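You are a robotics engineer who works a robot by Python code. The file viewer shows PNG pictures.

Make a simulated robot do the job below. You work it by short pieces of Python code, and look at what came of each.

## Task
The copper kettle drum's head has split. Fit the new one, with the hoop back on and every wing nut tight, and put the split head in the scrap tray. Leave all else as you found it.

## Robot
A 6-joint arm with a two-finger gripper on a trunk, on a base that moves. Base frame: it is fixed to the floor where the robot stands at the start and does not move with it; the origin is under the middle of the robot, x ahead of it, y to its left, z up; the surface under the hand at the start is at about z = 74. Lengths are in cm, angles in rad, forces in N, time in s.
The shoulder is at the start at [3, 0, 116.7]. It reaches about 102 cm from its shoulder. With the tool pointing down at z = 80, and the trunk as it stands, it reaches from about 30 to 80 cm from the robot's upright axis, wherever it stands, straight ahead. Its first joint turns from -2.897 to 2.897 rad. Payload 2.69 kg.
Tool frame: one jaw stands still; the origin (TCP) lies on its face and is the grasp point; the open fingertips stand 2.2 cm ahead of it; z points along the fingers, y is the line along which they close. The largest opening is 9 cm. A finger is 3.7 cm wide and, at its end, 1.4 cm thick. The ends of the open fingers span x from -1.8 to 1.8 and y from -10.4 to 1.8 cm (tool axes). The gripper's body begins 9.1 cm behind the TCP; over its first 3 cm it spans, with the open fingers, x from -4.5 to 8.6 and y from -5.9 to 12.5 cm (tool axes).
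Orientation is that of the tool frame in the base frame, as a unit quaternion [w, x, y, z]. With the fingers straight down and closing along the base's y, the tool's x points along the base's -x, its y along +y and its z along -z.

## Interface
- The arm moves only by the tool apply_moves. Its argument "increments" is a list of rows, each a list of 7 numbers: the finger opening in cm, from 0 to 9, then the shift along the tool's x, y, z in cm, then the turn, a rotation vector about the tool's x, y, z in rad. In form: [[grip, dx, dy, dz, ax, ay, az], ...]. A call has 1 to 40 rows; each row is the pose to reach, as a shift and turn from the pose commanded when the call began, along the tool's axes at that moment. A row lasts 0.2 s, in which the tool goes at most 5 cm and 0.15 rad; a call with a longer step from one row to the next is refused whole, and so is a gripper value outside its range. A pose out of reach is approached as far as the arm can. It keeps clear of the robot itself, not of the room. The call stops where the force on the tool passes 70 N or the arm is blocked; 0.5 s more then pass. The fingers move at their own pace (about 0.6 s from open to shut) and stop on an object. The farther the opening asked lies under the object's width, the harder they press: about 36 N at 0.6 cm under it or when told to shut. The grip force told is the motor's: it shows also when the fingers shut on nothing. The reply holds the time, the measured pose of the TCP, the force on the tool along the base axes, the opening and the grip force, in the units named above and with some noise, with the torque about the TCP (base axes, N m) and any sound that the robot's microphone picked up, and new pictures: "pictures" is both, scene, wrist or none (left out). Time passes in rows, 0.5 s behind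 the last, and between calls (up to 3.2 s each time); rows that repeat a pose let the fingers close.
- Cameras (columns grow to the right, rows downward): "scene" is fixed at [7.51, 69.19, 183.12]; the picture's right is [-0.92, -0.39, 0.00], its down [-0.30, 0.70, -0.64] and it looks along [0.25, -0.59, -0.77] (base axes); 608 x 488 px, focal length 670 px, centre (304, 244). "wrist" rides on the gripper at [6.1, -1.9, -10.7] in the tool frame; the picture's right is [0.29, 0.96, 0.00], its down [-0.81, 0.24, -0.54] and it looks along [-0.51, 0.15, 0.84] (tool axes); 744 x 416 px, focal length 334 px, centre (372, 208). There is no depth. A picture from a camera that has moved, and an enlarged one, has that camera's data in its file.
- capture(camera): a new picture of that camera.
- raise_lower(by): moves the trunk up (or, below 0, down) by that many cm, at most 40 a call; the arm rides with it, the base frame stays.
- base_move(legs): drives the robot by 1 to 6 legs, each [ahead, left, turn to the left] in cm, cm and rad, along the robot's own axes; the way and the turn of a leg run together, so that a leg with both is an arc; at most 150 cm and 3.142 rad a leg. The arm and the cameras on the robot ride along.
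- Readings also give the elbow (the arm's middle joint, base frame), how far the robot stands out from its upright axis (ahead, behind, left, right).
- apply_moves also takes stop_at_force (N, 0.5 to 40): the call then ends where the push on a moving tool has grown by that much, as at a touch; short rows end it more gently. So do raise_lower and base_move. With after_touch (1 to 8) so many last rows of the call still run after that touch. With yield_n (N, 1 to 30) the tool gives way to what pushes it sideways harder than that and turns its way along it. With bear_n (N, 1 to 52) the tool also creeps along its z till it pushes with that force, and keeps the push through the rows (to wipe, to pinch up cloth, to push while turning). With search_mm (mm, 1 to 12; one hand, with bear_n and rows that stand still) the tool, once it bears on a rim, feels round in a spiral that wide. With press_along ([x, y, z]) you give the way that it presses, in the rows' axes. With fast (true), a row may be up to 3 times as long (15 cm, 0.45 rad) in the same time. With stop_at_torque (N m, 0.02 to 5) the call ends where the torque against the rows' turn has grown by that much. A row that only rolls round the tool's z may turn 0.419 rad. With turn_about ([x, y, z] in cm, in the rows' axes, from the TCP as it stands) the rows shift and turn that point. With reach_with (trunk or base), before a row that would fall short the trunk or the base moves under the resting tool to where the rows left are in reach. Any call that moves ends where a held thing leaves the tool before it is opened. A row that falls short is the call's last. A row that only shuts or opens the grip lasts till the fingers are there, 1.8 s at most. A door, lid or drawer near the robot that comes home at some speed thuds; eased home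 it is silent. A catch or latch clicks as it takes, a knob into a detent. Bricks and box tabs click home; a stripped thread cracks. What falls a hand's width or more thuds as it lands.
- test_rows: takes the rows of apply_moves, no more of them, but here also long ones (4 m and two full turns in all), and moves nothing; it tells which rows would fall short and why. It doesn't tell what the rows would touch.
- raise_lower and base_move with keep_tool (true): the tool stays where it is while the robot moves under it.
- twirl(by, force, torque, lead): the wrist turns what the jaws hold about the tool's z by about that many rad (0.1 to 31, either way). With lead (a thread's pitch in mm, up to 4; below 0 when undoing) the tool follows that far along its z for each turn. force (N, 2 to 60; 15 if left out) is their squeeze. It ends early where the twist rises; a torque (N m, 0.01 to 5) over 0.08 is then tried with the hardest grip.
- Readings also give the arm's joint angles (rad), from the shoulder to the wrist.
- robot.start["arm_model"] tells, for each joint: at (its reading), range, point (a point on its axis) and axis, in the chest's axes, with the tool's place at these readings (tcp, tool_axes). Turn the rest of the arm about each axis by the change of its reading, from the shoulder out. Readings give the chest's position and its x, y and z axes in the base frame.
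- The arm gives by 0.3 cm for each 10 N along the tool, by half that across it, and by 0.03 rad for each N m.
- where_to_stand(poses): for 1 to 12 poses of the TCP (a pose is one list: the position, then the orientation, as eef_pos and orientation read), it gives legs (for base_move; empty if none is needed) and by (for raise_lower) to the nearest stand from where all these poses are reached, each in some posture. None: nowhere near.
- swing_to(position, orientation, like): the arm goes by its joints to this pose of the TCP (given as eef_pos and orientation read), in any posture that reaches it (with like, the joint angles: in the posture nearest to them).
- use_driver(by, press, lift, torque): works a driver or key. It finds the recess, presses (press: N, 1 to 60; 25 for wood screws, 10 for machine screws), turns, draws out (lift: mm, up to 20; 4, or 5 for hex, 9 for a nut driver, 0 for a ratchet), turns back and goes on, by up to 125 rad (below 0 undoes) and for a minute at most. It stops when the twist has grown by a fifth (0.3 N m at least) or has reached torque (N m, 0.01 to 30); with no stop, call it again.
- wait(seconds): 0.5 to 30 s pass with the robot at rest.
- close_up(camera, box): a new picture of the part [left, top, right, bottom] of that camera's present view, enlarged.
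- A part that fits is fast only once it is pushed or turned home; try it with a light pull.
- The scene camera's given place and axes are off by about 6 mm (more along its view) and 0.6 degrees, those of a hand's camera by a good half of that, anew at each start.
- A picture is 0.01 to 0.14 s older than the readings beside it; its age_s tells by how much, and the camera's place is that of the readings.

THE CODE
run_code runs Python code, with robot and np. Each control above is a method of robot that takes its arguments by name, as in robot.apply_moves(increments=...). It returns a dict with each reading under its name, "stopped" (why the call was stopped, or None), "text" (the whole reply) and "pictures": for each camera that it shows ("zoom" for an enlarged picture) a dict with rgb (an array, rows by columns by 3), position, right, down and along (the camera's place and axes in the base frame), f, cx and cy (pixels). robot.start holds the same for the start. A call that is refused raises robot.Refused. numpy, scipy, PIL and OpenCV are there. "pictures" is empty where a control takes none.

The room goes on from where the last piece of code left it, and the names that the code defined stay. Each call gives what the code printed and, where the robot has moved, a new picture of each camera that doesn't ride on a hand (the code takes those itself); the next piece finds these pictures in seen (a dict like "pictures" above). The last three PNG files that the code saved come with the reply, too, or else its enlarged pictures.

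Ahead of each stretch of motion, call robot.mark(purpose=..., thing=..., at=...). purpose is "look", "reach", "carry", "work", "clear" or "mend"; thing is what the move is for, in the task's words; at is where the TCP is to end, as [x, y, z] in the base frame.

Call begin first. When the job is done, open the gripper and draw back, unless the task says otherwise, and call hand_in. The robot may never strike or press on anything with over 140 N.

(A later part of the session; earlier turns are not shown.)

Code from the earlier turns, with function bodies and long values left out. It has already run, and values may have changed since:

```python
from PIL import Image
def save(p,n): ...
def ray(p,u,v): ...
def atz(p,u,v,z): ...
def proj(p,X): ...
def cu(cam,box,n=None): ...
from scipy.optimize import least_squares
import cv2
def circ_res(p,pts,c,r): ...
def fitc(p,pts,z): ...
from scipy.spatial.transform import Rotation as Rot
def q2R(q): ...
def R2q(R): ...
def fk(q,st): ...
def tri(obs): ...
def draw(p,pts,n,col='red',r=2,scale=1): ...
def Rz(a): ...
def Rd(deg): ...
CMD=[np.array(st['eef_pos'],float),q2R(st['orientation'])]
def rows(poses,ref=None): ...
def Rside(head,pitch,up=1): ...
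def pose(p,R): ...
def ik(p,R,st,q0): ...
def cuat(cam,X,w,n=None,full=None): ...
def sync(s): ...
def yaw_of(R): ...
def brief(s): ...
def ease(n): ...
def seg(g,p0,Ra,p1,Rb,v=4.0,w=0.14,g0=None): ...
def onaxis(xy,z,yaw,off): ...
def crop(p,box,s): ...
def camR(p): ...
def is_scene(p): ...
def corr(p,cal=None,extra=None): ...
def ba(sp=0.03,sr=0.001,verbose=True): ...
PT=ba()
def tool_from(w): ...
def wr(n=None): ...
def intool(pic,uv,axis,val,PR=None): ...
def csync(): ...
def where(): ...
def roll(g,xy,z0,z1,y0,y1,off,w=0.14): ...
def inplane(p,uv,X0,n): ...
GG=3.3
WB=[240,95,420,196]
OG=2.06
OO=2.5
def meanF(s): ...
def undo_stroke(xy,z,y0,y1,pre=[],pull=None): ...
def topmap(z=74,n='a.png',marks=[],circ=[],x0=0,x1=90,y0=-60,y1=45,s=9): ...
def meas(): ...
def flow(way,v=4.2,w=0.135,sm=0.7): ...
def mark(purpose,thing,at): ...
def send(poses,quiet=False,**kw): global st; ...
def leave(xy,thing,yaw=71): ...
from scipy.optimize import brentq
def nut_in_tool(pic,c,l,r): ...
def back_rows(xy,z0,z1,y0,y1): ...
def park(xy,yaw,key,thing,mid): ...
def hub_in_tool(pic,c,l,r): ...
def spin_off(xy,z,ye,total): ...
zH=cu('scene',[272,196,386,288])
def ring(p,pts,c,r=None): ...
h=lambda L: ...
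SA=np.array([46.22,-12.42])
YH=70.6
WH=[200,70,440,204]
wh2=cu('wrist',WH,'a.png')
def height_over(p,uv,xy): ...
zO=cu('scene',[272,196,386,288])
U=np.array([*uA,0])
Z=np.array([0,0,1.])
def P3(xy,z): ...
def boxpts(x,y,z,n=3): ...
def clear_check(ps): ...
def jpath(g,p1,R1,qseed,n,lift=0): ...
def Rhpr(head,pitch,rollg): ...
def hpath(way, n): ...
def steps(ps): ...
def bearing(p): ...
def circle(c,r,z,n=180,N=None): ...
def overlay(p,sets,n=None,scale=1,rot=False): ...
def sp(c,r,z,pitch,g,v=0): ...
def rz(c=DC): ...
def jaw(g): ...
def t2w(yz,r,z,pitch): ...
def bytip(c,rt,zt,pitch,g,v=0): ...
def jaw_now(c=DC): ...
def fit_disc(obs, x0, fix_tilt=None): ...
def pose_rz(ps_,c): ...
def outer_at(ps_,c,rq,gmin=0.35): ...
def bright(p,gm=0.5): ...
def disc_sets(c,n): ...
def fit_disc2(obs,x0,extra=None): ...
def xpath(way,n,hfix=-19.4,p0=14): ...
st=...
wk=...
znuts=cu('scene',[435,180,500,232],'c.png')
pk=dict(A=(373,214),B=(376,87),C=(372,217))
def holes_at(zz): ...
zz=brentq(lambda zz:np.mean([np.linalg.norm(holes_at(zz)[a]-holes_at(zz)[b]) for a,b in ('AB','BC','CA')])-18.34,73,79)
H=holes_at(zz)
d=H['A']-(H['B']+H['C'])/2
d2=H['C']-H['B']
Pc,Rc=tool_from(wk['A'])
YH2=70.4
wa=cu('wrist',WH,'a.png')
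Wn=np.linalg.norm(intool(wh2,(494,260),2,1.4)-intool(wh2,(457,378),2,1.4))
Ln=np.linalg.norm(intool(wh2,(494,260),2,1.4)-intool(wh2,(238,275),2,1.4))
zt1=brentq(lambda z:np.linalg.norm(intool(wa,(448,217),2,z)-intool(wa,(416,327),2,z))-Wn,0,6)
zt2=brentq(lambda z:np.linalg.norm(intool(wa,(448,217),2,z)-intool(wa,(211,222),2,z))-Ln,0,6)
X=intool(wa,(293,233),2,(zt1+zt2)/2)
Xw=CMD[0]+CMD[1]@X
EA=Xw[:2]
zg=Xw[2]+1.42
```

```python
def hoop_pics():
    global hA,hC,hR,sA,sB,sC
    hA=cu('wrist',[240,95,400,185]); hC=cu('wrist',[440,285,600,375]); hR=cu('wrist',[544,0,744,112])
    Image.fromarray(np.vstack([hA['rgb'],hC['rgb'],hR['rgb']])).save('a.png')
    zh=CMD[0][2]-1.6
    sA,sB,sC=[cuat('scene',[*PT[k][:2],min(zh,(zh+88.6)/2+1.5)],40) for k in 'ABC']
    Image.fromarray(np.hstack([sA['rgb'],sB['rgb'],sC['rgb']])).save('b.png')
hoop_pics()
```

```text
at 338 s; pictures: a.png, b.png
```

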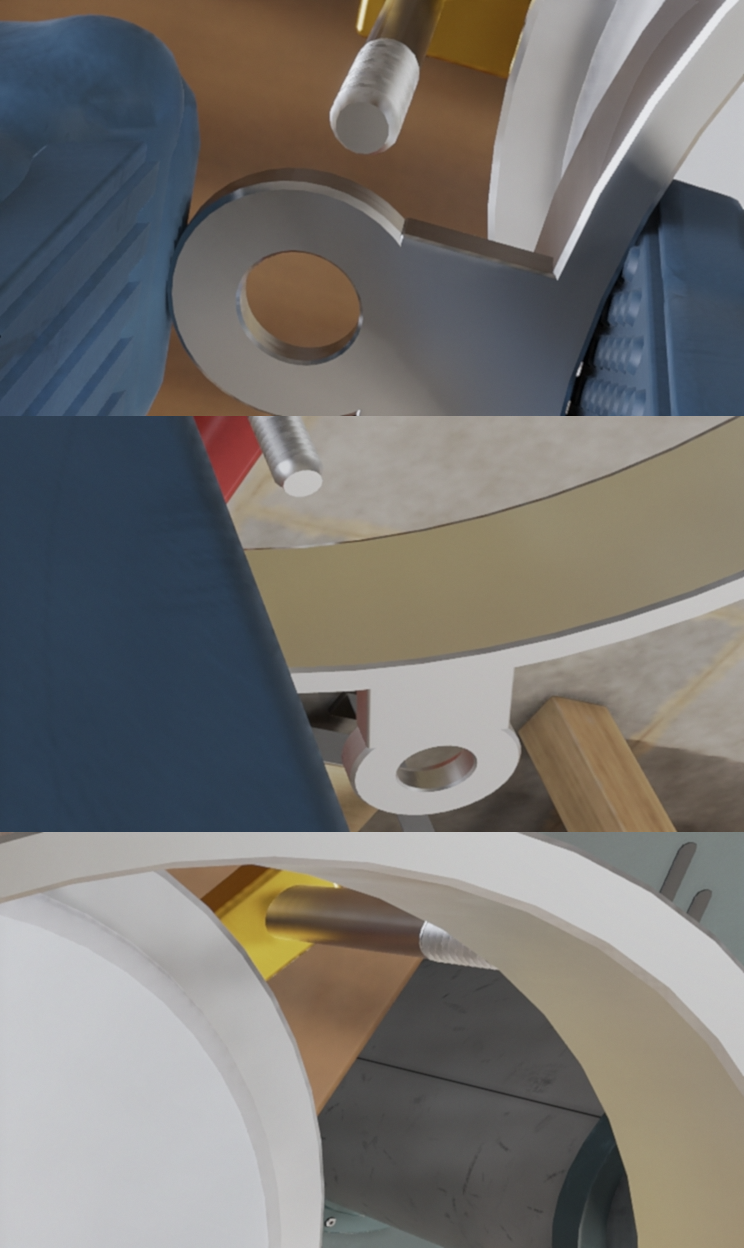

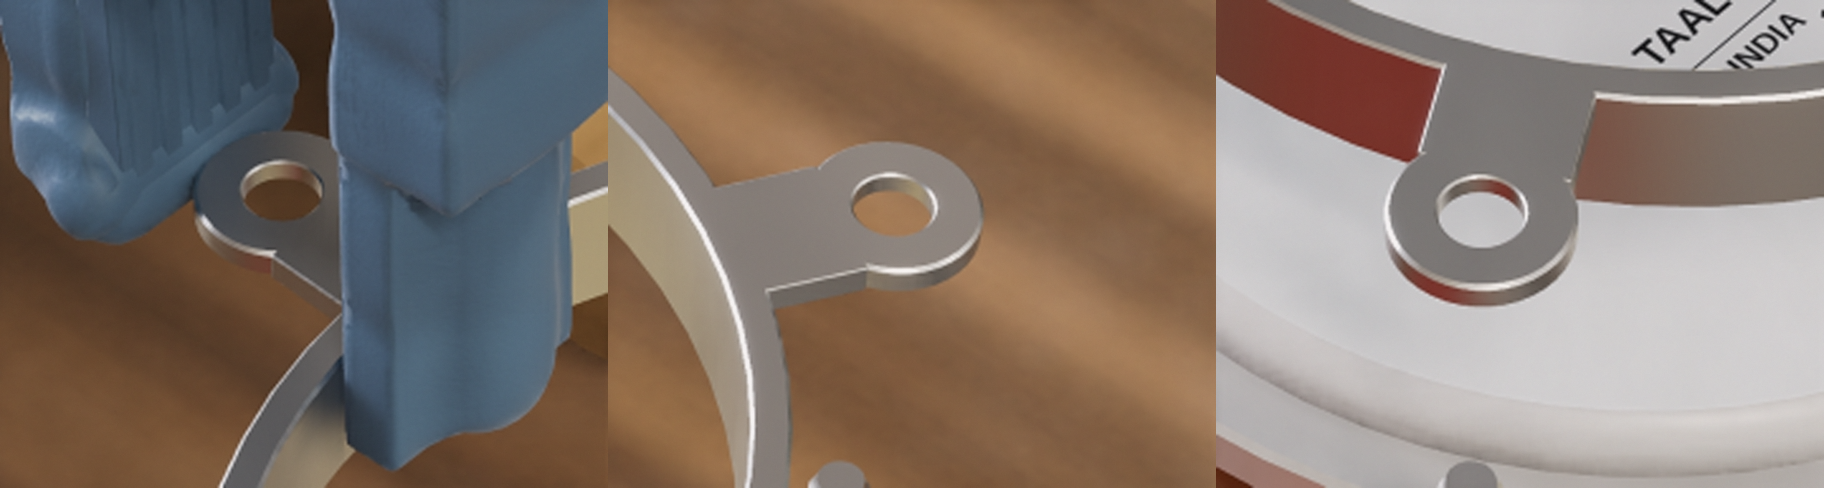

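```python
STUD={k:height_over(zO,(u/2,v/2),PT[k][:2]) for k,(u,v) in dict(A=(129,78),B=(1119,240),C=(434,834)).items()}; print(STUD)
zs=np.mean([x[2] for x in STUD.values()])
STUD={k:atz(corr(zO),u/2,v/2,zs) for k,(u,v) in dict(A=(129,78),B=(1119,240),C=(434,834)).items()}
SC=np.mean(list(STUD.values()),0)
def fit_hoop(sobs,wobs,wstud,wring=[],prior=None):
    def f(x):
        Rm=Rot.from_rotvec(x[3:6]).as_matrix(); H={k:STUD['A']+x[:3]+Rm@(STUD[k]-STUD['A']) for k in 'ABC'}; r=[]
        for k,p,uv in sobs: r+=list((proj(corr(p),H[k])-uv)/p['f']/0.0002)
        for k,p,uv in wobs: r+=list((proj(corr(p,None,x[6:]),H[k])-uv)/p['f']/0.0015)
        for k,p,uv in wstud: r+=list((proj(corr(p,None,x[6:]),STUD[k])-uv)/p['f']/0.0015)
        c=np.mean(list(H.values()),0); n=Rm[:,2]
        for p,uv,rr in wring:
            o,d=ray(corr(p,None,x[6:]),*uv); X=o+d*((c-o)@n)/(d@n); r.append((np.linalg.norm(X-c)-rr)/0.08)
        r+=list(x[6:]/[.15,.15,.15,.003,.003,.003])
        if prior is not None: r+=list((x[3:5]-prior)/0.006)
        return np.array(r)
    s=least_squares(f,np.r_[0,0,2,np.zeros(9)],x_scale='jac'); x=s.x; sd=np.sqrt(np.diag(np.linalg.inv(s.jac.T@s.jac)))
    Rm=Rot.from_rotvec(x[3:6]).as_matrix()
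    print('chi2 %.1f'%(s.fun**2).sum(),'rot deg',np.degrees(x[3:6]).round(2),np.degrees(sd[3:6]).round(2),'sd',sd[:3].round(2),'view',x[6:].round(3))
    for k in 'ABC': print(k,(STUD['A']+x[:3]+Rm@(STUD[k]-STUD['A'])-STUD[k]).round(2))
    return x[:3],Rm
dA,Rm=fit_hoop([('A',sA,(283,190)),('B',sB,(286,204)),('C',sC,(266,210))],[('A',hA,(299,308)),('C',hC,(436,352))],[('A',hA,(362,127)),('C',hC,(302,67))],[(hR,uv,8.25) for uv in [(250,24),(500,65),(690,193)]])
```

```text
{'A': array([ 46.19273546, -12.34687545,  88.67814656]), 'B': array([ 28.15480151, -15.71659145,  88.69713128]), 'C': array([34.2712281 ,  1.5836358 , 88.68507801])}
chi2 6.2 rot deg [-0.65 -0.88 -0.54] [0.14 0.16 0.08] sd [0.02 0.02 0.04] view [ 0.238  0.042 -0.047  0.001  0.002  0.   ]
A [-0.21 -0.19  5.34]
B [-0.24 -0.02  5.1 ]
C [-0.08 -0.08  4.99]
at 338 s; pictures: none, as the robot has not moved
```

```python
HA_T=np.array([0,-2.6,1.2])
def hoop_move(shift,Rc=np.eye(3)):
    a=CMD[0]+CMD[1]@HA_T; Rn=Rc@CMD[1]; return a+np.array(shift)-Rn@HA_T,Rn
p,R=hoop_move([0.21,0.19,-5.34+0.65],Rm.T)
send([(2.0,p+Z*h,R) for h in (3.8,2.4,1.2,0.4,0)],stop_at_force=4)
hoop_pics()
```

```text
t 339.8 p [43.91, -11.39, 90.74] yaw 71.2 z [-0.018  0.012 -1.   ] F [-0.1, 0.4, -3.7] T [-0.09, -0.3, -0.01] open 3.54 36.1 q7 -1.426 stop None
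    ["joints allow a turn about the tool's z of: [4.363, -1.571]"]
    CMD [ 43.92 -11.38  90.66] meas-CMD [ 0.   -0.02  0.05] [0.0008 0.0015 0.0007]
at 340 s; pictures: scene, a.png, b.png
```

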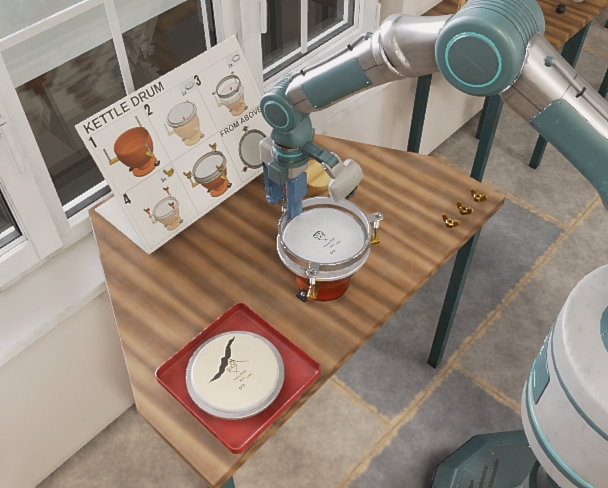

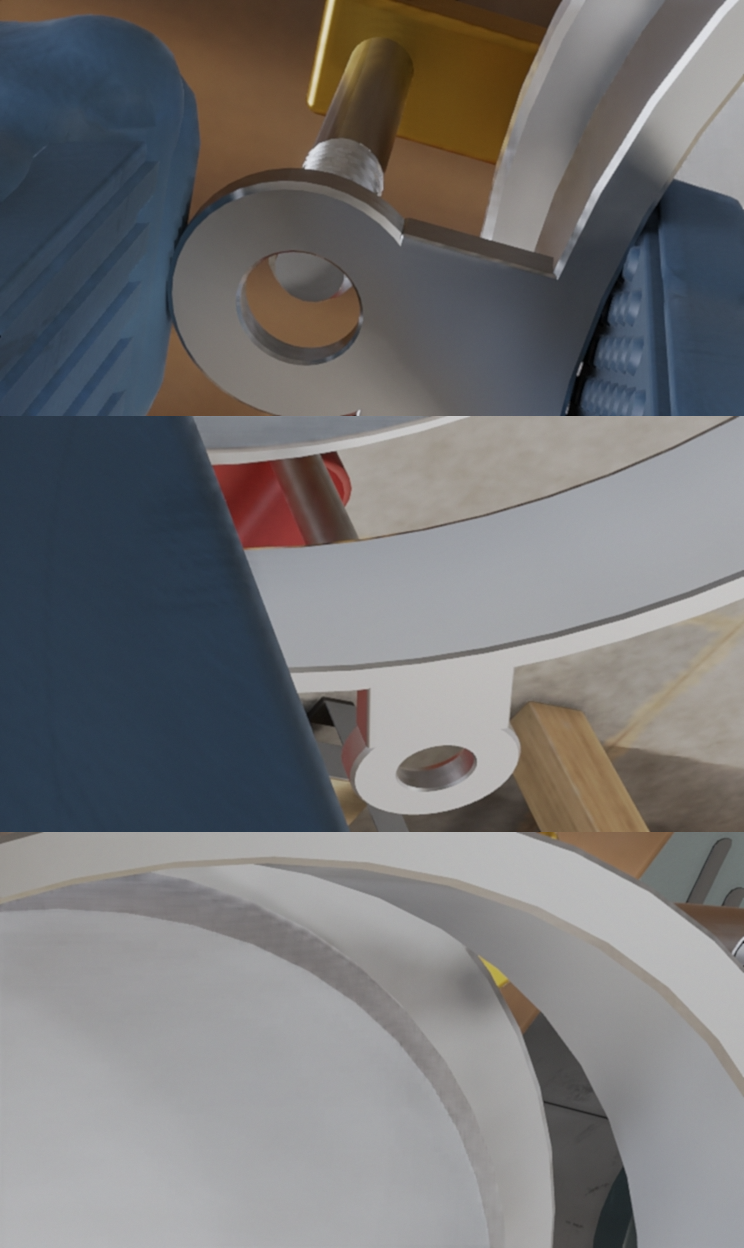

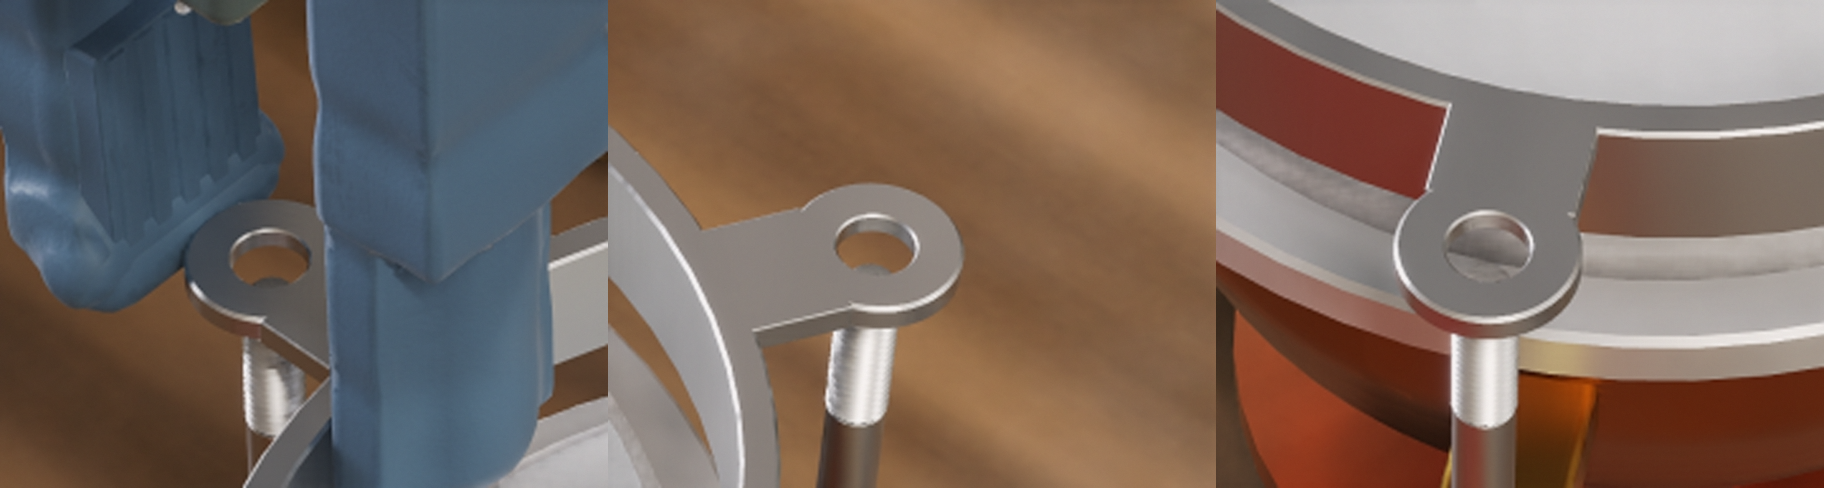

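```python
dA,Rm=fit_hoop([('A',sA,(270,258)),('B',sB,(268,244)),('C',sC,(272,246))],[('A',hA,(299,308)),('C',hC,(436,352))],[('A',hA,(309,268))],[(hR,uv,8.25) for uv in [(250,24),(500,65),(690,193)]],prior=np.zeros(2))
if np.hypot(*dA[:2])<0.2 and abs(Rot.from_matrix(Rm).as_rotvec()[2])<0.008:
    p,R=hoop_move([-dA[0],-dA[1],0],Rz(-Rot.from_matrix(Rm).as_rotvec()[2]))
    tot=dA[2]+1.08
    send([(2.0,p-Z*h,R) for h in (0.1,0.35,0.6,0.9,1.2,tot-.25,tot-.05,tot+.1,tot+.22)],stop_at_force=5.5)
    hoop_pics(); zH3=cu('scene',[272,196,386,288]); Image.fromarray(np.hstack([zH['rgb'],zH3['rgb']])).save('c.png')
```

```text
chi2 4.6 rot deg [0.14 0.08 0.13] [0.14 0.15 0.09] sd [0.02 0.02 0.03] view [ 0.154  0.013 -0.071  0.002  0.001 -0.   ]
A [-0.02  0.05  0.73]
B [-0.02  0.    0.75]
C [-0.06  0.02  0.78]
t 342.3 p [43.89, -11.43, 88.94] yaw 71.2 z [-0.018  0.012 -1.   ] F [0.1, -0.1, -3.5] T [-0.09, -0.3, 0.0] open 3.54 35.7 q7 -1.426 stop stopped in row 9: the force on the tool changed by as much as was asked; the commanded pose now lies on the row's line, as far along as the tool got
    ["joints allow a turn about the tool's z of: [4.363, -1.571]", "stopped in row 9: the force on the tool changed by as much as was asked; the commanded pose now lies on the row's line, as far along as the tool got"]
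    CMD [ 43.95 -11.42  88.98] meas-CMD [-0.07 -0.02 -0.  ] [-0.      0.0015  0.0023]
at 342 s; pictures: scene, a.png, b.png, c.png
```

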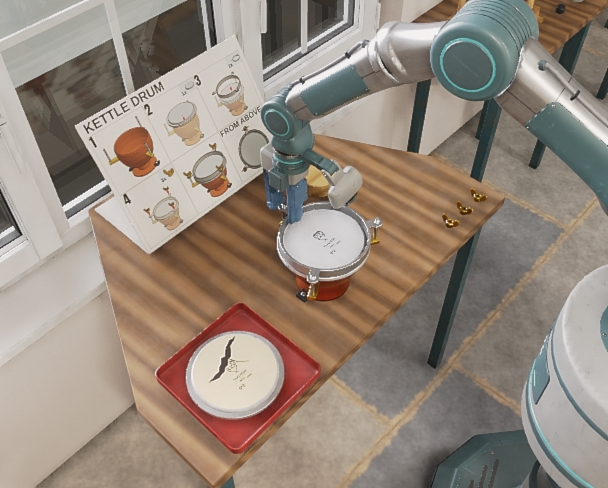

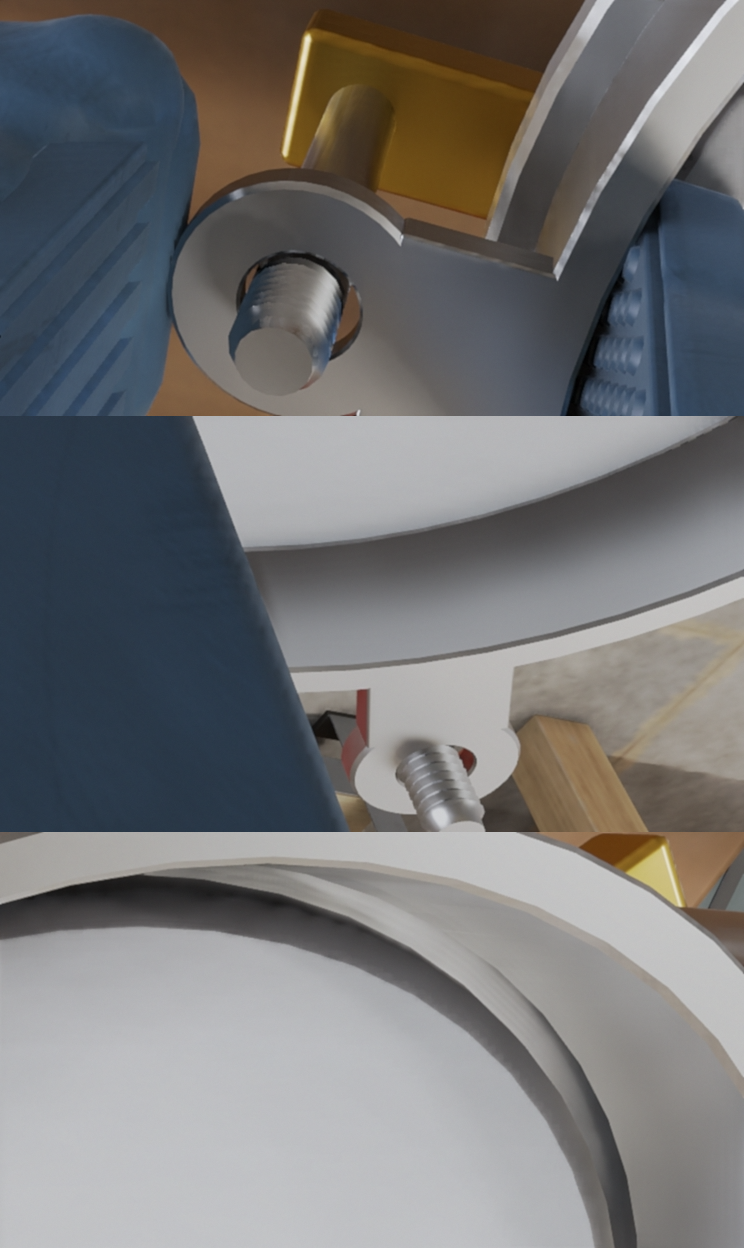

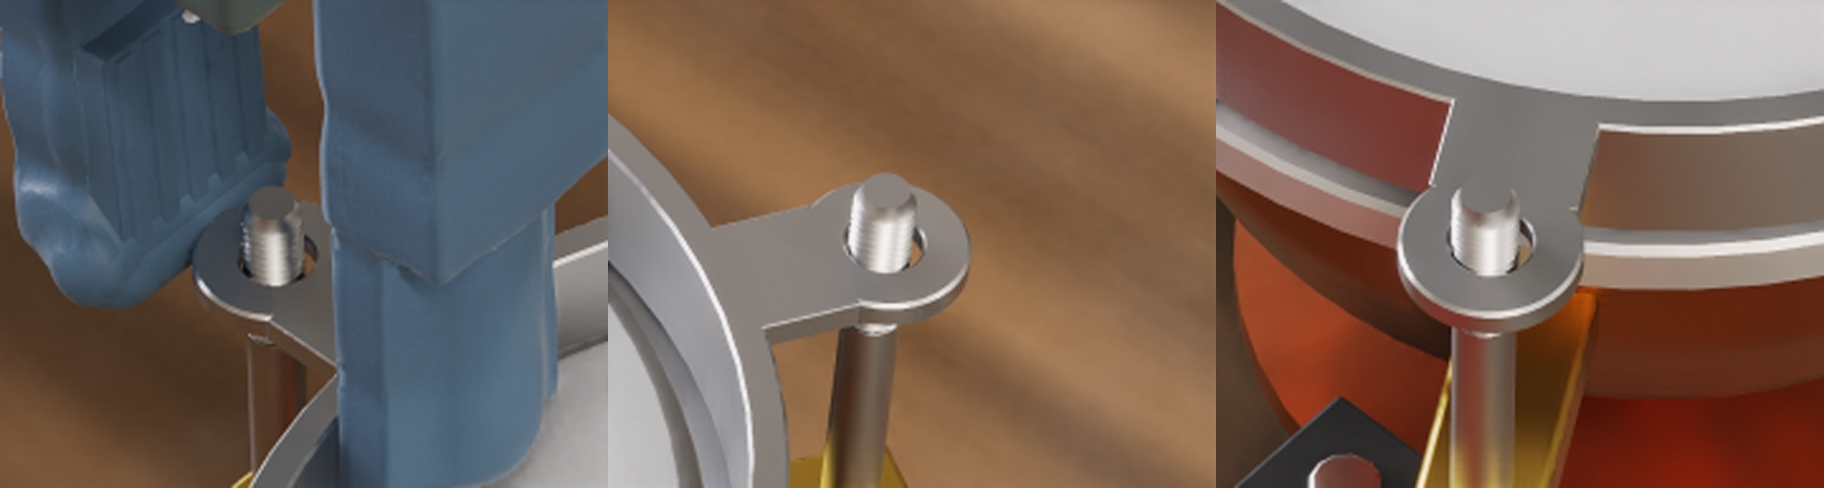

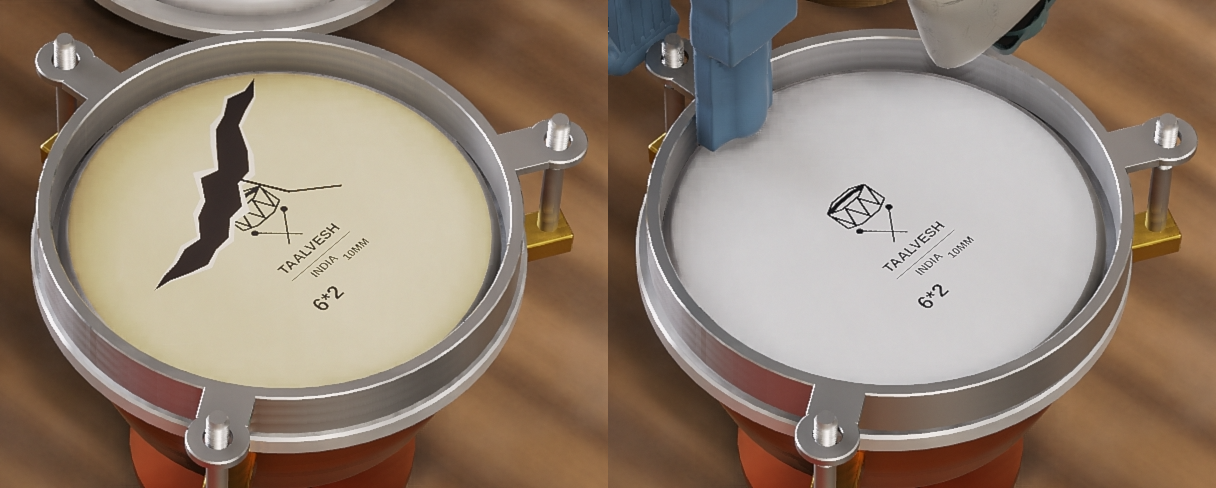

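```python
mark('clear','hoop',onaxis(SA,89.2,YH,3.05)[0])
send([(4.9,CMD[0].copy(),CMD[1].copy()),(4.9,CMD[0]-0.45*U+0.25*Z,CMD[1].copy())],quiet=True)
NUT=dict(B=np.array([12.6,-43.57]),A=np.array([14.52,-38.43]),C=np.array([16.33,-33.48]))
mark('reach','far wing nut',onaxis(NUT['A'],76.45,71,OG)[0])
ps=flow([(5.2,*onaxis(SA,93,YH,3.05)),(5.2,*onaxis((27,-30),92,71,OO)),(5.2,*onaxis(NUT['A'],81,71,2.6)),(5.2,*onaxis(NUT['A'],78.4,71,2.6))])
send(ps)
wa=cu('wrist',WB,'a.png'); zH3=cu('scene',[272,196,386,288]); Image.fromarray(np.hstack([zH['rgb'],zH3['rgb']])).save('c.png')
```

```text
t 347.3 p [11.89, -37.37, 78.55] yaw 71.2 z [ 0.003 -0.    -1.   ] F [-0.1, 0.3, 0.4] T [0.0, 0.0, -0.01] open 5.24 0.1 q7 -2.105 stop None
    ["joints allow a turn about the tool's z of: [5.061, -0.873]"]
    CMD [ 12.06 -37.58  78.4 ] meas-CMD [-0.21  0.13  0.12] [-0.0003 -0.0029  0.0044]
at 347 s; pictures: scene, a.png, c.png
```

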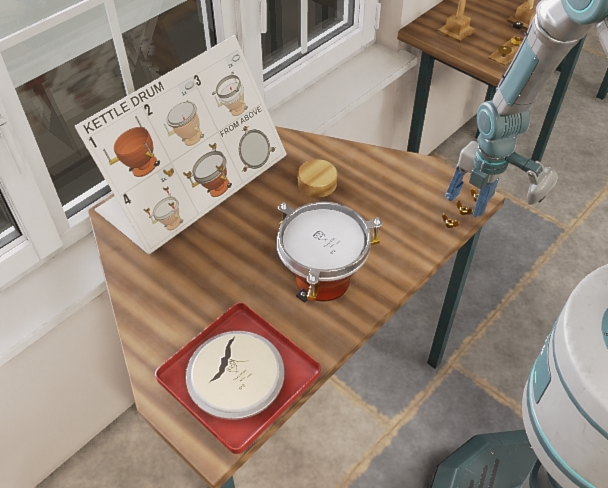

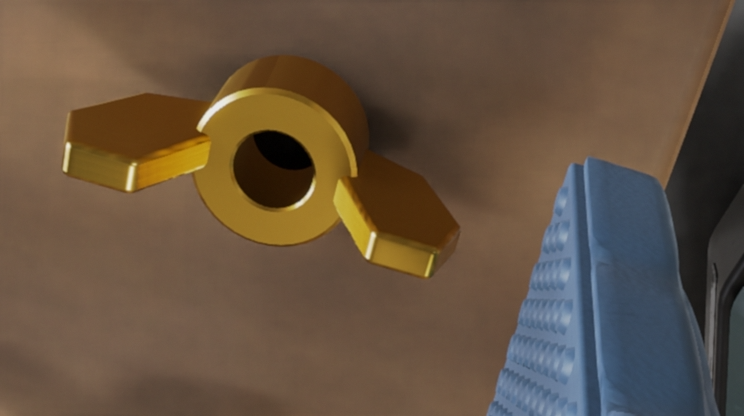

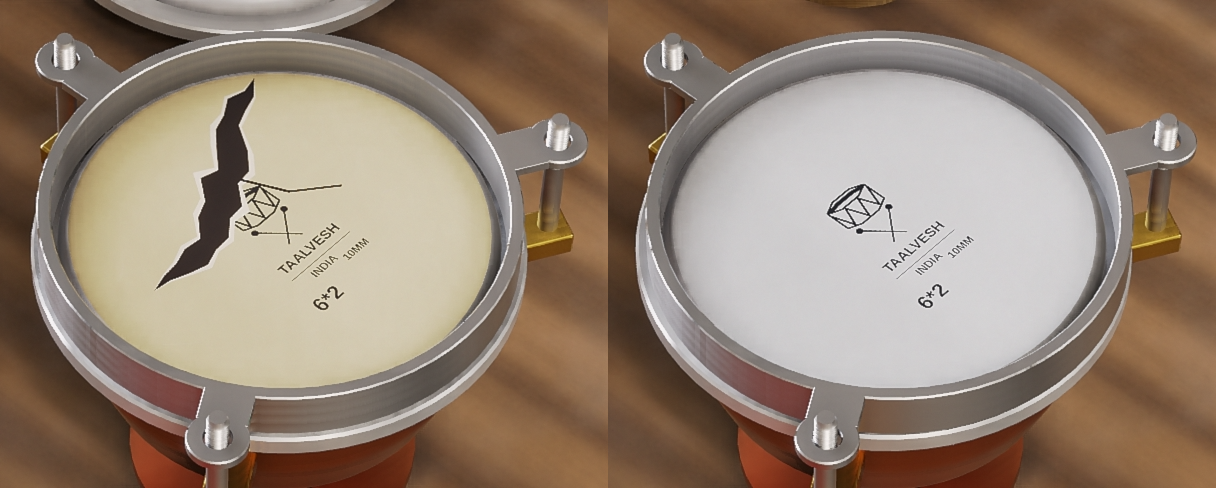

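```python
GL=3.55
def fetch(Xw,stud,yaw,thing,mid,dyaw=0):
    xy=Xw[:2]; zg=Xw[2]+1.42; y0=71+dyaw
    send([(5.0,*onaxis(xy,zg+.8,y0,2.5)),(5.0,*onaxis(xy,zg+.1,y0,2.35)),(5.0,*onaxis(xy,zg,y0,2.1)),(GL,*onaxis(xy,zg,y0,2.1))])
    i1=cu('wrist',WB)['rgb']
    assert 3.8<st['opening']<4.2
    mark('carry',thing,onaxis(stud,91.0,yaw,OG)[0])
    ps=flow([(GL,*onaxis(xy,81,y0,OG)),(GL,*onaxis(mid,93,105,OG)),(GL,*onaxis(stud,94.6,yaw,OG)),(GL,*onaxis(stud,93.3,yaw,OG))])
    t=robot.test_rows(increments=rows(ps))['text']; assert t.startswith('every'),t
    send(ps)
    global wa,za
    wa=cu('wrist',WB); Image.fromarray(np.vstack([wa['rgb'],i1])).save('a.png'); za=cuat('scene',[*stud,90],50,'b.png')
Xw=nut_in_tool(wa,(274,170),(64,173),(431,279))
fetch(Xw,SA,157,'far wing nut',(26,-28))
```

```text
in tool [ 0.16 -2.87  3.49] wing yaw offset -1.2 in CMD frame [ 14.73 -38.67  74.91]
t 348.8 p [12.78, -38.03, 76.34] yaw 71.2 z [ 0.002  0.001 -1.   ] F [-0.1, 0.3, -1.0] T [0.0, -0.03, 0.01] open 3.91 23.1 q7 -2.096 stop None
    ["joints allow a turn about the tool's z of: [5.061, -0.873]"]
    CMD [ 12.74 -37.99  76.33] meas-CMD [ 0.01 -0.03  0.04] [ 0.0016 -0.0007  0.0029]
t 352.6 p [45.54, -14.07, 93.18] yaw 156.9 z [-0.001 -0.006 -1.   ] F [0.6, -0.5, -1.3] T [0.04, 0.0, 0.0] open 3.91 23.2 q7 -2.943 stop None
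    ["joints allow a turn about the tool's z of: [5.934, 0.0]"]
    CMD [ 45.42 -14.32  93.3 ] meas-CMD [ 0.07  0.08 -0.15] [-0.0062  0.0016 -0.0021]
at 353 s; pictures: scene, a.png, b.png
```

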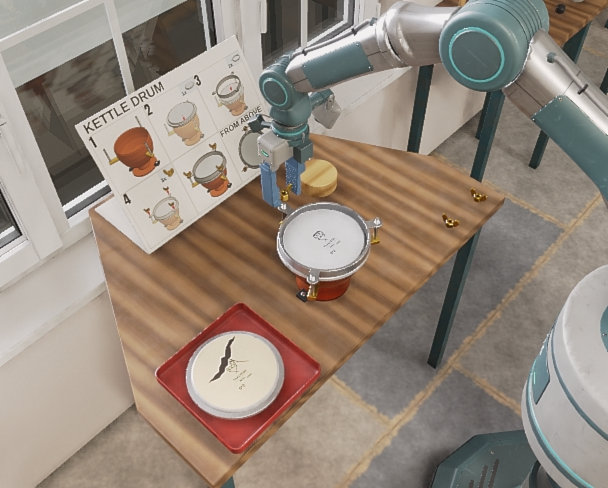

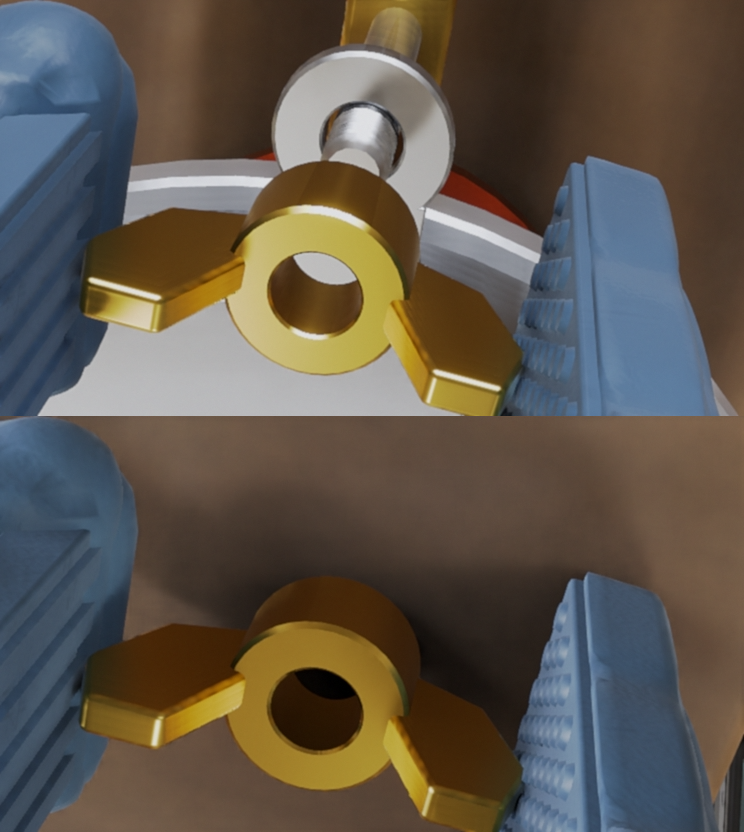

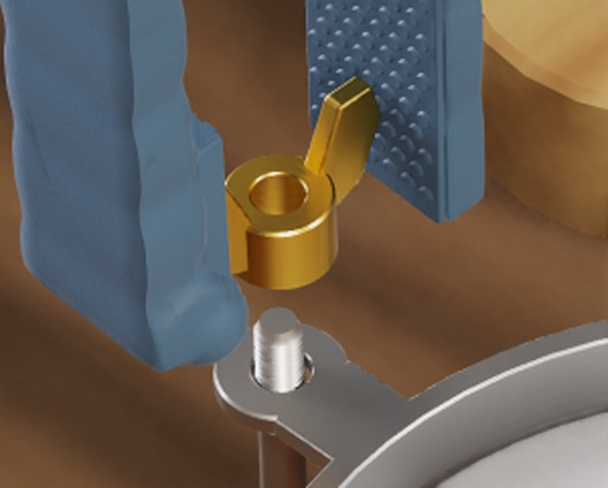

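```python
def offset(k,obs):
    S=STUD[k]
    def f(d):
        r=[]
        for p,s_uv,n_uv in obs:
            pc=corr(p); r+=list(((proj(pc,S+d)-proj(pc,S))-(np.array(n_uv)-np.array(s_uv)))/p['f']*np.linalg.norm(S-pc['position']))
        return r
    s=least_squares(f,[0,0,1.]); print('nut minus stud',s.x.round(2),'res',np.round(s.fun,2)); return s.x
d=offset('A',[(wa,(353,172),(333,242)),(za,(277,322),(281,248))])
d2=offset('A',[(wa,(353,172),(314,296)),(za,(277,322),(278,192))])
XY=SA-d[:2]; ztouch=93.3-d[2]
send([(GL,*onaxis(XY,zz,157,OG)) for zz in (92.7,ztouch+.5,ztouch+.15)])
wa=cu('wrist',WB,'a.png'); za=cuat('scene',[*SA,90],50,'b.png'); print(ztouch)
```

```text
nut minus stud [-0.1   0.01  1.75] res [ 0.01  0.01 -0.01  0.  ]
nut minus stud [-0.09  0.03  3.02] res [ 0.01  0.01 -0.01  0.  ]
t 353.6 p [45.54, -14.27, 91.69] yaw 156.9 z [-0.001 -0.006 -1.   ] F [0.3, 0.6, -0.4] T [-0.03, 0.01, 0.04] open 3.91 23.4 q7 -2.944 stop None
    ["joints allow a turn about the tool's z of: [5.934, 0.0]"]
    CMD [ 45.52 -14.33  91.7 ] meas-CMD [ 0.07 -0.02 -0.11] [-0.0058  0.0015 -0.0018]
91.55384195085368
at 354 s; pictures: scene, a.png, b.png
```

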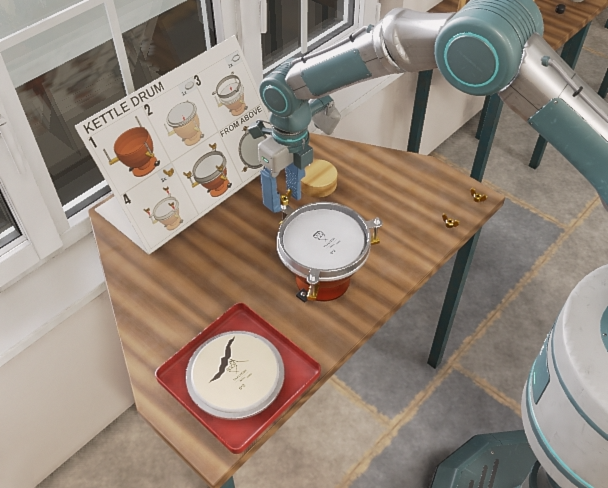

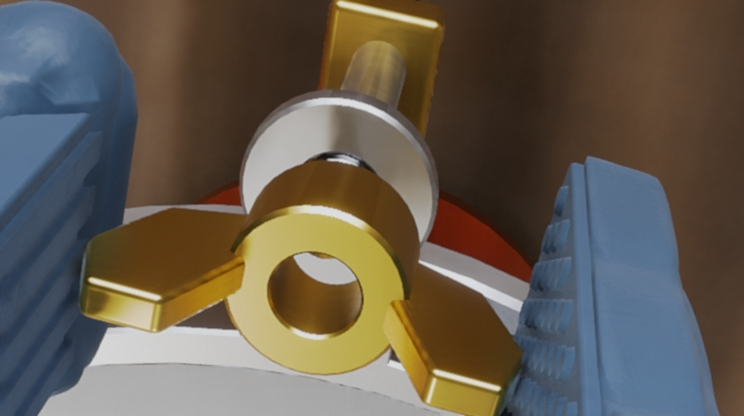

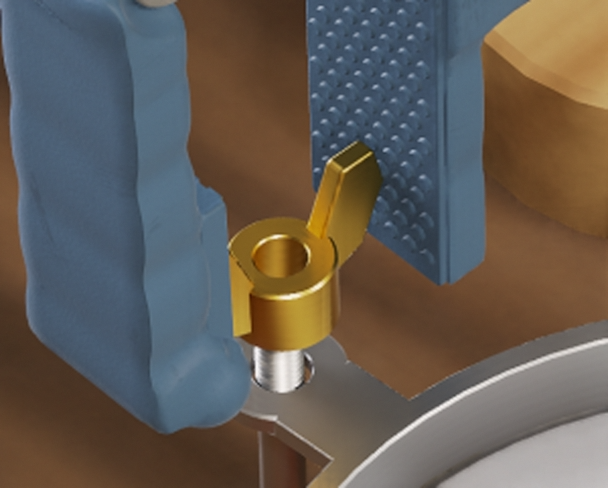

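```python
d=offset('A',[(wa,(327,231),(333,242)),(za,(277,322),(283,311))])
XY=XY-d[:2]
send([(GL,*onaxis(XY,ztouch+h,157,OG)) for h in (0.1,-0.1,-0.25,-0.4,-0.55,-0.7,-0.85)],stop_at_force=4)
print(CMD[0][2]-ztouch)
wa=cu('wrist',WB,'a.png'); za=cuat('scene',[*SA,90],50,'b.png')
```

```text
nut minus stud [-0.06 -0.08  0.19] res [ 0.01  0.01 -0.01  0.  ]
t 355.6 p [45.61, -14.16, 90.91] yaw 156.9 z [-0.001 -0.006 -1.   ] F [0.7, 0.8, -2.0] T [0.02, -0.01, -0.01] open 3.91 23.8 q7 -2.944 stop stopped in row 7: the force on the tool changed by as much as was asked; the commanded pose now lies on the row's line, as far along as the tool got
    ["joints allow a turn about the tool's z of: [5.934, 0.0]", "stopped in row 7: the force on the tool changed by as much as was asked; the commanded pose now lies on the row's line, as far along as the tool got"]
    CMD [ 45.58 -14.25  90.91] meas-CMD [ 0.06  0.03 -0.  ] [-0.005   0.0014 -0.0013]
-0.6437499999999972
at 356 s; pictures: scene, a.png, b.png
```

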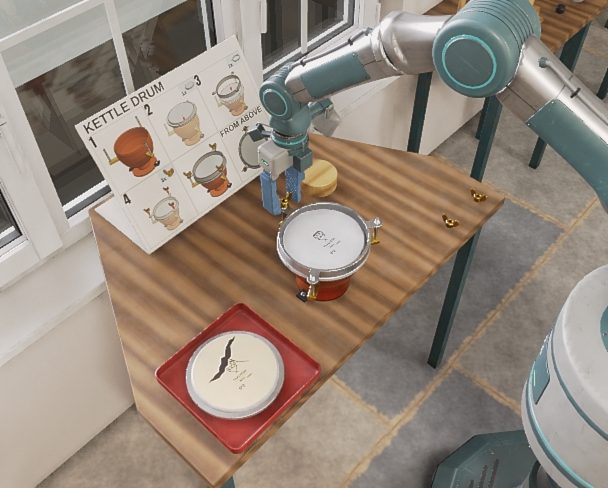

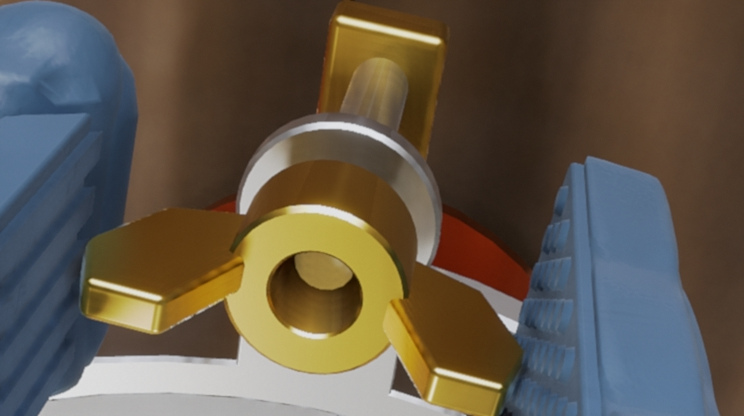

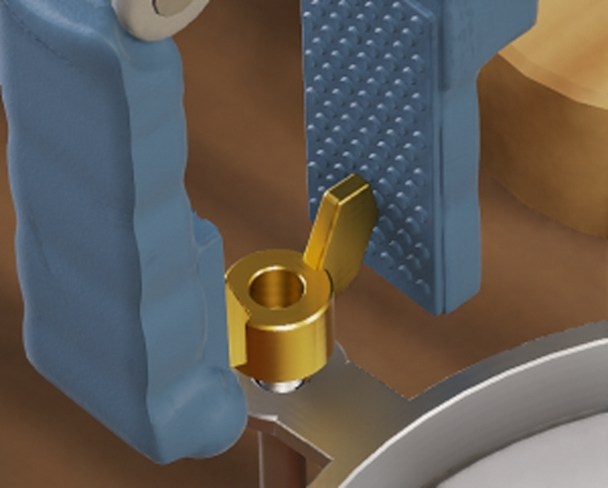

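```python
def start_thread(X,y0,y1,thing):
    ax=CMD[0]+CMD[1]@np.array([X[0],X[1],0]); z0=CMD[0][2]; o=np.array([X[0],X[1],0])
    def at(y,zz): R=Rd(y); return (GL,np.array([ax[0],ax[1],zz])-R@o,R)
    n=int(np.ceil(abs(np.radians(y1-y0))/0.22))+1; lead=0.125*abs(y1-y0)/360
    mark('work',thing,onaxis(ax,90.4,y1,OG)[0])
    ps=[at(y0,z0-.15)]+[at(y0+(y1-y0)*s,z0-.15-lead*s) for s in ease(n)]
    send(ps,fast=True,stop_at_torque=0.5); i1=cu('wrist',WB)['rgb']
    if not st['stopped']: send([at(y1,z0-lead+0.35)]*3)
    Image.fromarray(np.vstack([i1,cu('wrist',WB)['rgb']])).save('a.png'); cuat('scene',[*ax[:2],90],50,'b.png')
    return ax[:2],z0-lead
X=intool(wa,(314,296),2,1.42); print(X)
AX,z=start_thread(X,157,-173,'far wing nut'); print(AX,z)
```

```text
[-0.1169184  -2.09040205  1.42      ]
t 361.8 p [46.6, -14.22, 90.63] yaw -172.9 z [ 0.002  0.002 -1.   ] F [1.1, 1.6, -1.3] T [-0.04, 0.02, -0.01] open 3.91 23.7 q7 2.803 stop None
    ["joints allow a turn about the tool's z of: [0.175, -5.76]"]
    CMD [ 46.66 -14.34  90.65] meas-CMD [-0.03  0.02  0.03] [ 0.0022 -0.0017  0.0033]
t 362.4 p [46.6, -14.22, 90.65] yaw -172.9 z [ 0.    -0.004 -1.   ] F [1.1, 2.0, -12.0] T [-0.2, -0.07, -0.04] open 3.91 23.5 q7 2.81 stop None
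    ['mean force: [1.28, 1.56, -10.06]', "joints allow a turn about the tool's z of: [0.175, -5.76]"]
    CMD [ 46.66 -14.34  91.15] meas-CMD [ 0.01  0.06 -0.49] [-0.0035 -0.0014  0.0026]
[ 46.2844968  -12.27569675] 90.79550861752035
at 362 s; pictures: scene, a.png, b.png
```

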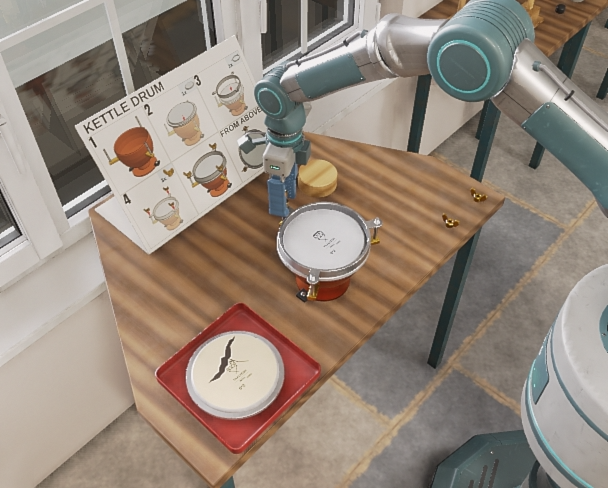

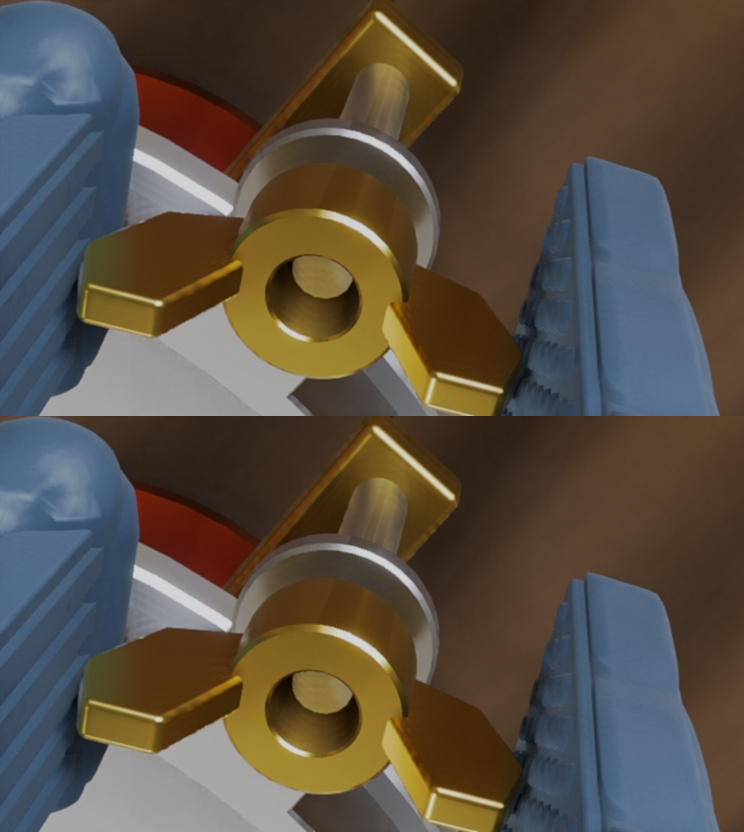

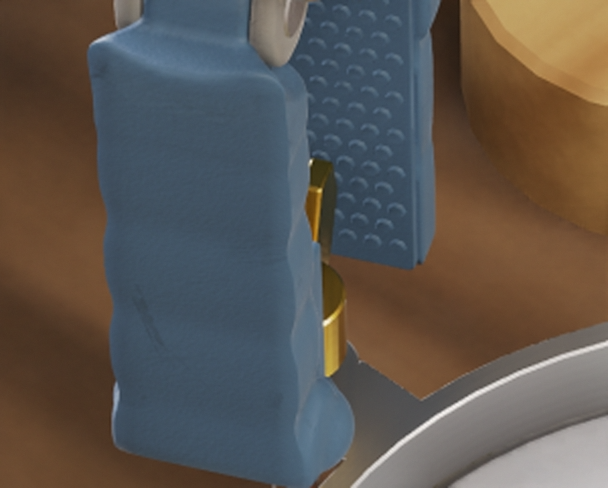

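```python
EARBOX=dict(A=[270,196,300,220],B=[361,212,391,236],C=[298,266,328,290])
def earpic(k): return cu('scene',EARBOX[k])['rgb']
def down_stroke(xy,z,ye,a=180,tq=0.3):
    ps=back_rows(xy,z,z,ye,ye+a); ps[-1]=(GG,)+ps[-1][1:]
    send(ps,fast=True,quiet=True); o=st['opening']
    s=send(roll(GG,xy,z,z-0.125*a/360,ye+a,ye,OG,w=0.27),fast=True,quiet=True,stop_at_torque=tq)
    print('t',s['time'],'z',round(z,2),'yaw %.0f'%yaw_of(q2R(s['orientation'])),'F',meanF(s),'T',s['wrist_torque'],'open',o,s['opening'],s['stopped'],[l for l in s['text'].split('\n') if 'sound' in l or 'heard' in l or 'micro' in l])
    return s
def run_down(xy,z,ye,n,watch,tot):
    E=[earpic(watch)]; W=[]
    for i in range(n):
        s=down_stroke(xy,z,ye); z-=0.0625; tot+=180
        E.append(earpic(watch)); W.append(cu('wrist',WB)['rgb'])
        df=np.abs(cv2.GaussianBlur(E[-1],(0,0),3).astype(float)-cv2.GaussianBlur(E[0],(0,0),3)).max(2); ch=(df>45).mean(); print('   total',tot,'ear change %.3f'%ch)
        if s['stopped'] or abs(s['opening']-3.93)>0.15 or np.hypot(*meanF(s)[:2])>16 or ch>0.01: break
    Image.fromarray(np.vstack(W[-2:])).save('a.png'); Image.fromarray(np.hstack([E[0],E[-1]])).save('b.png')
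    return z,tot
GG=3.3; AXA=np.array([46.29,-12.28])
z,tA=run_down(AXA,90.85,-173,5,'B',330)
```

```text
t 370.1 z 90.85 yaw -173 F [-4.  -0.2 -0.9] T [-0.06, -0.05, 0.11] open 3.91 3.89 None []
   total 510 ear change 0.000
t 376.8 z 90.79 yaw -173 F [ 0.4 -2.9  0.2] T [-0.13, -0.05, 0.06] open 4.01 3.94 None []
   total 690 ear change 0.000
t 383.8 z 90.72 yaw -173 F [ 2.7 -2.3 -0.3] T [-0.1, -0.07, 0.04] open 3.94 3.89 None []
   total 870 ear change 0.000
t 391.2 z 90.66 yaw -173 F [ 1.6 -2.2  2.5] T [-0.06, -0.09, -0.03] open 3.96 3.92 None []
   total 1050 ear change 0.000
t 398.3 z 90.6 yaw -173 F [1.9 1.6 0. ] T [-0.05, -0.03, 0.02] open 3.88 3.88 None []
   total 1230 ear change 0.000
at 398 s; pictures: scene, a.png, b.png
```

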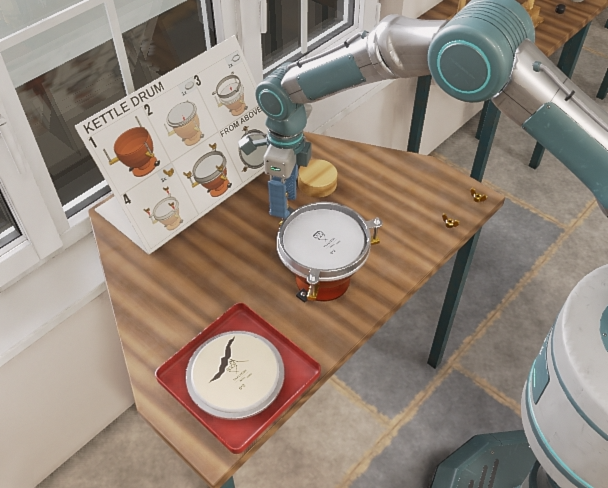

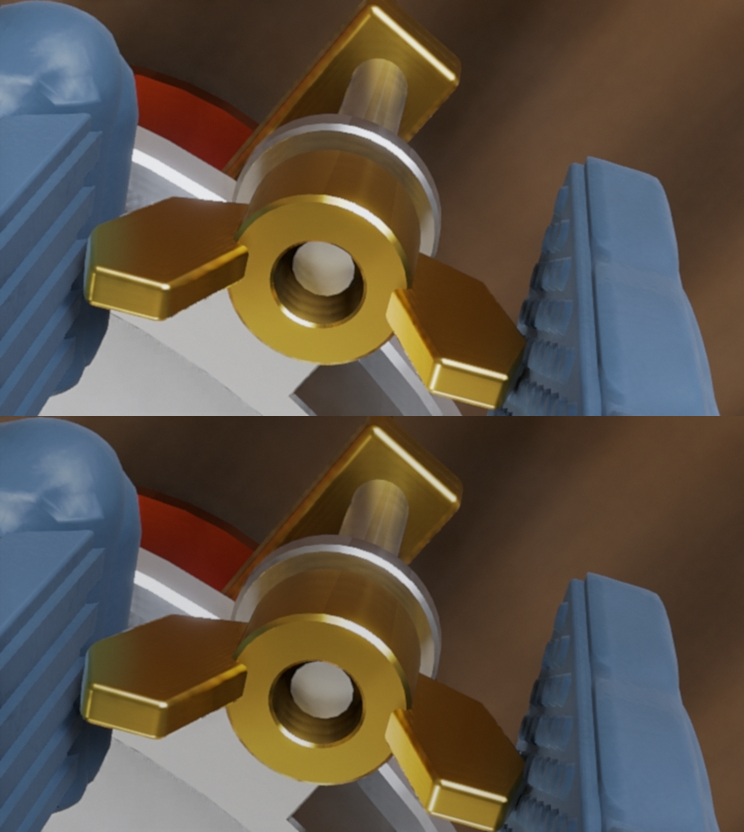

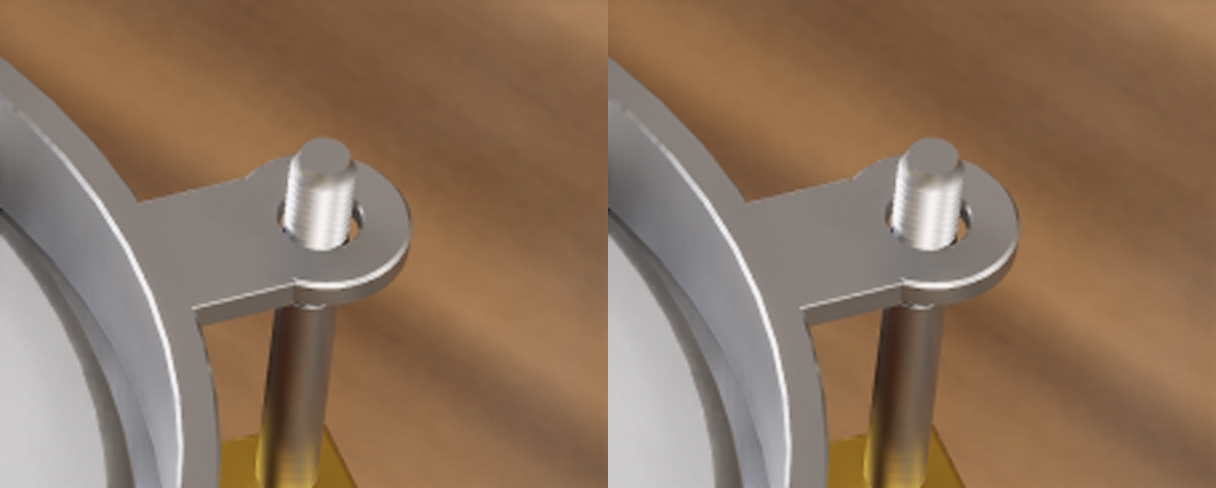

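```python
z,tA=run_down(AXA,z,-173,2,'B',tA)
```

```text
t 405.1 z 90.54 yaw -173 F [2.4 1.4 1. ] T [-0.23, -0.12, 0.0] open 3.94 3.93 None []
   total 1410 ear change 0.000
t 412.2 z 90.47 yaw -173 F [4.5 0.1 0.7] T [-0.01, -0.02, -0.06] open 3.93 3.93 None []
   total 1590 ear change 0.000
at 412 s; pictures: scene, a.png, b.png
```

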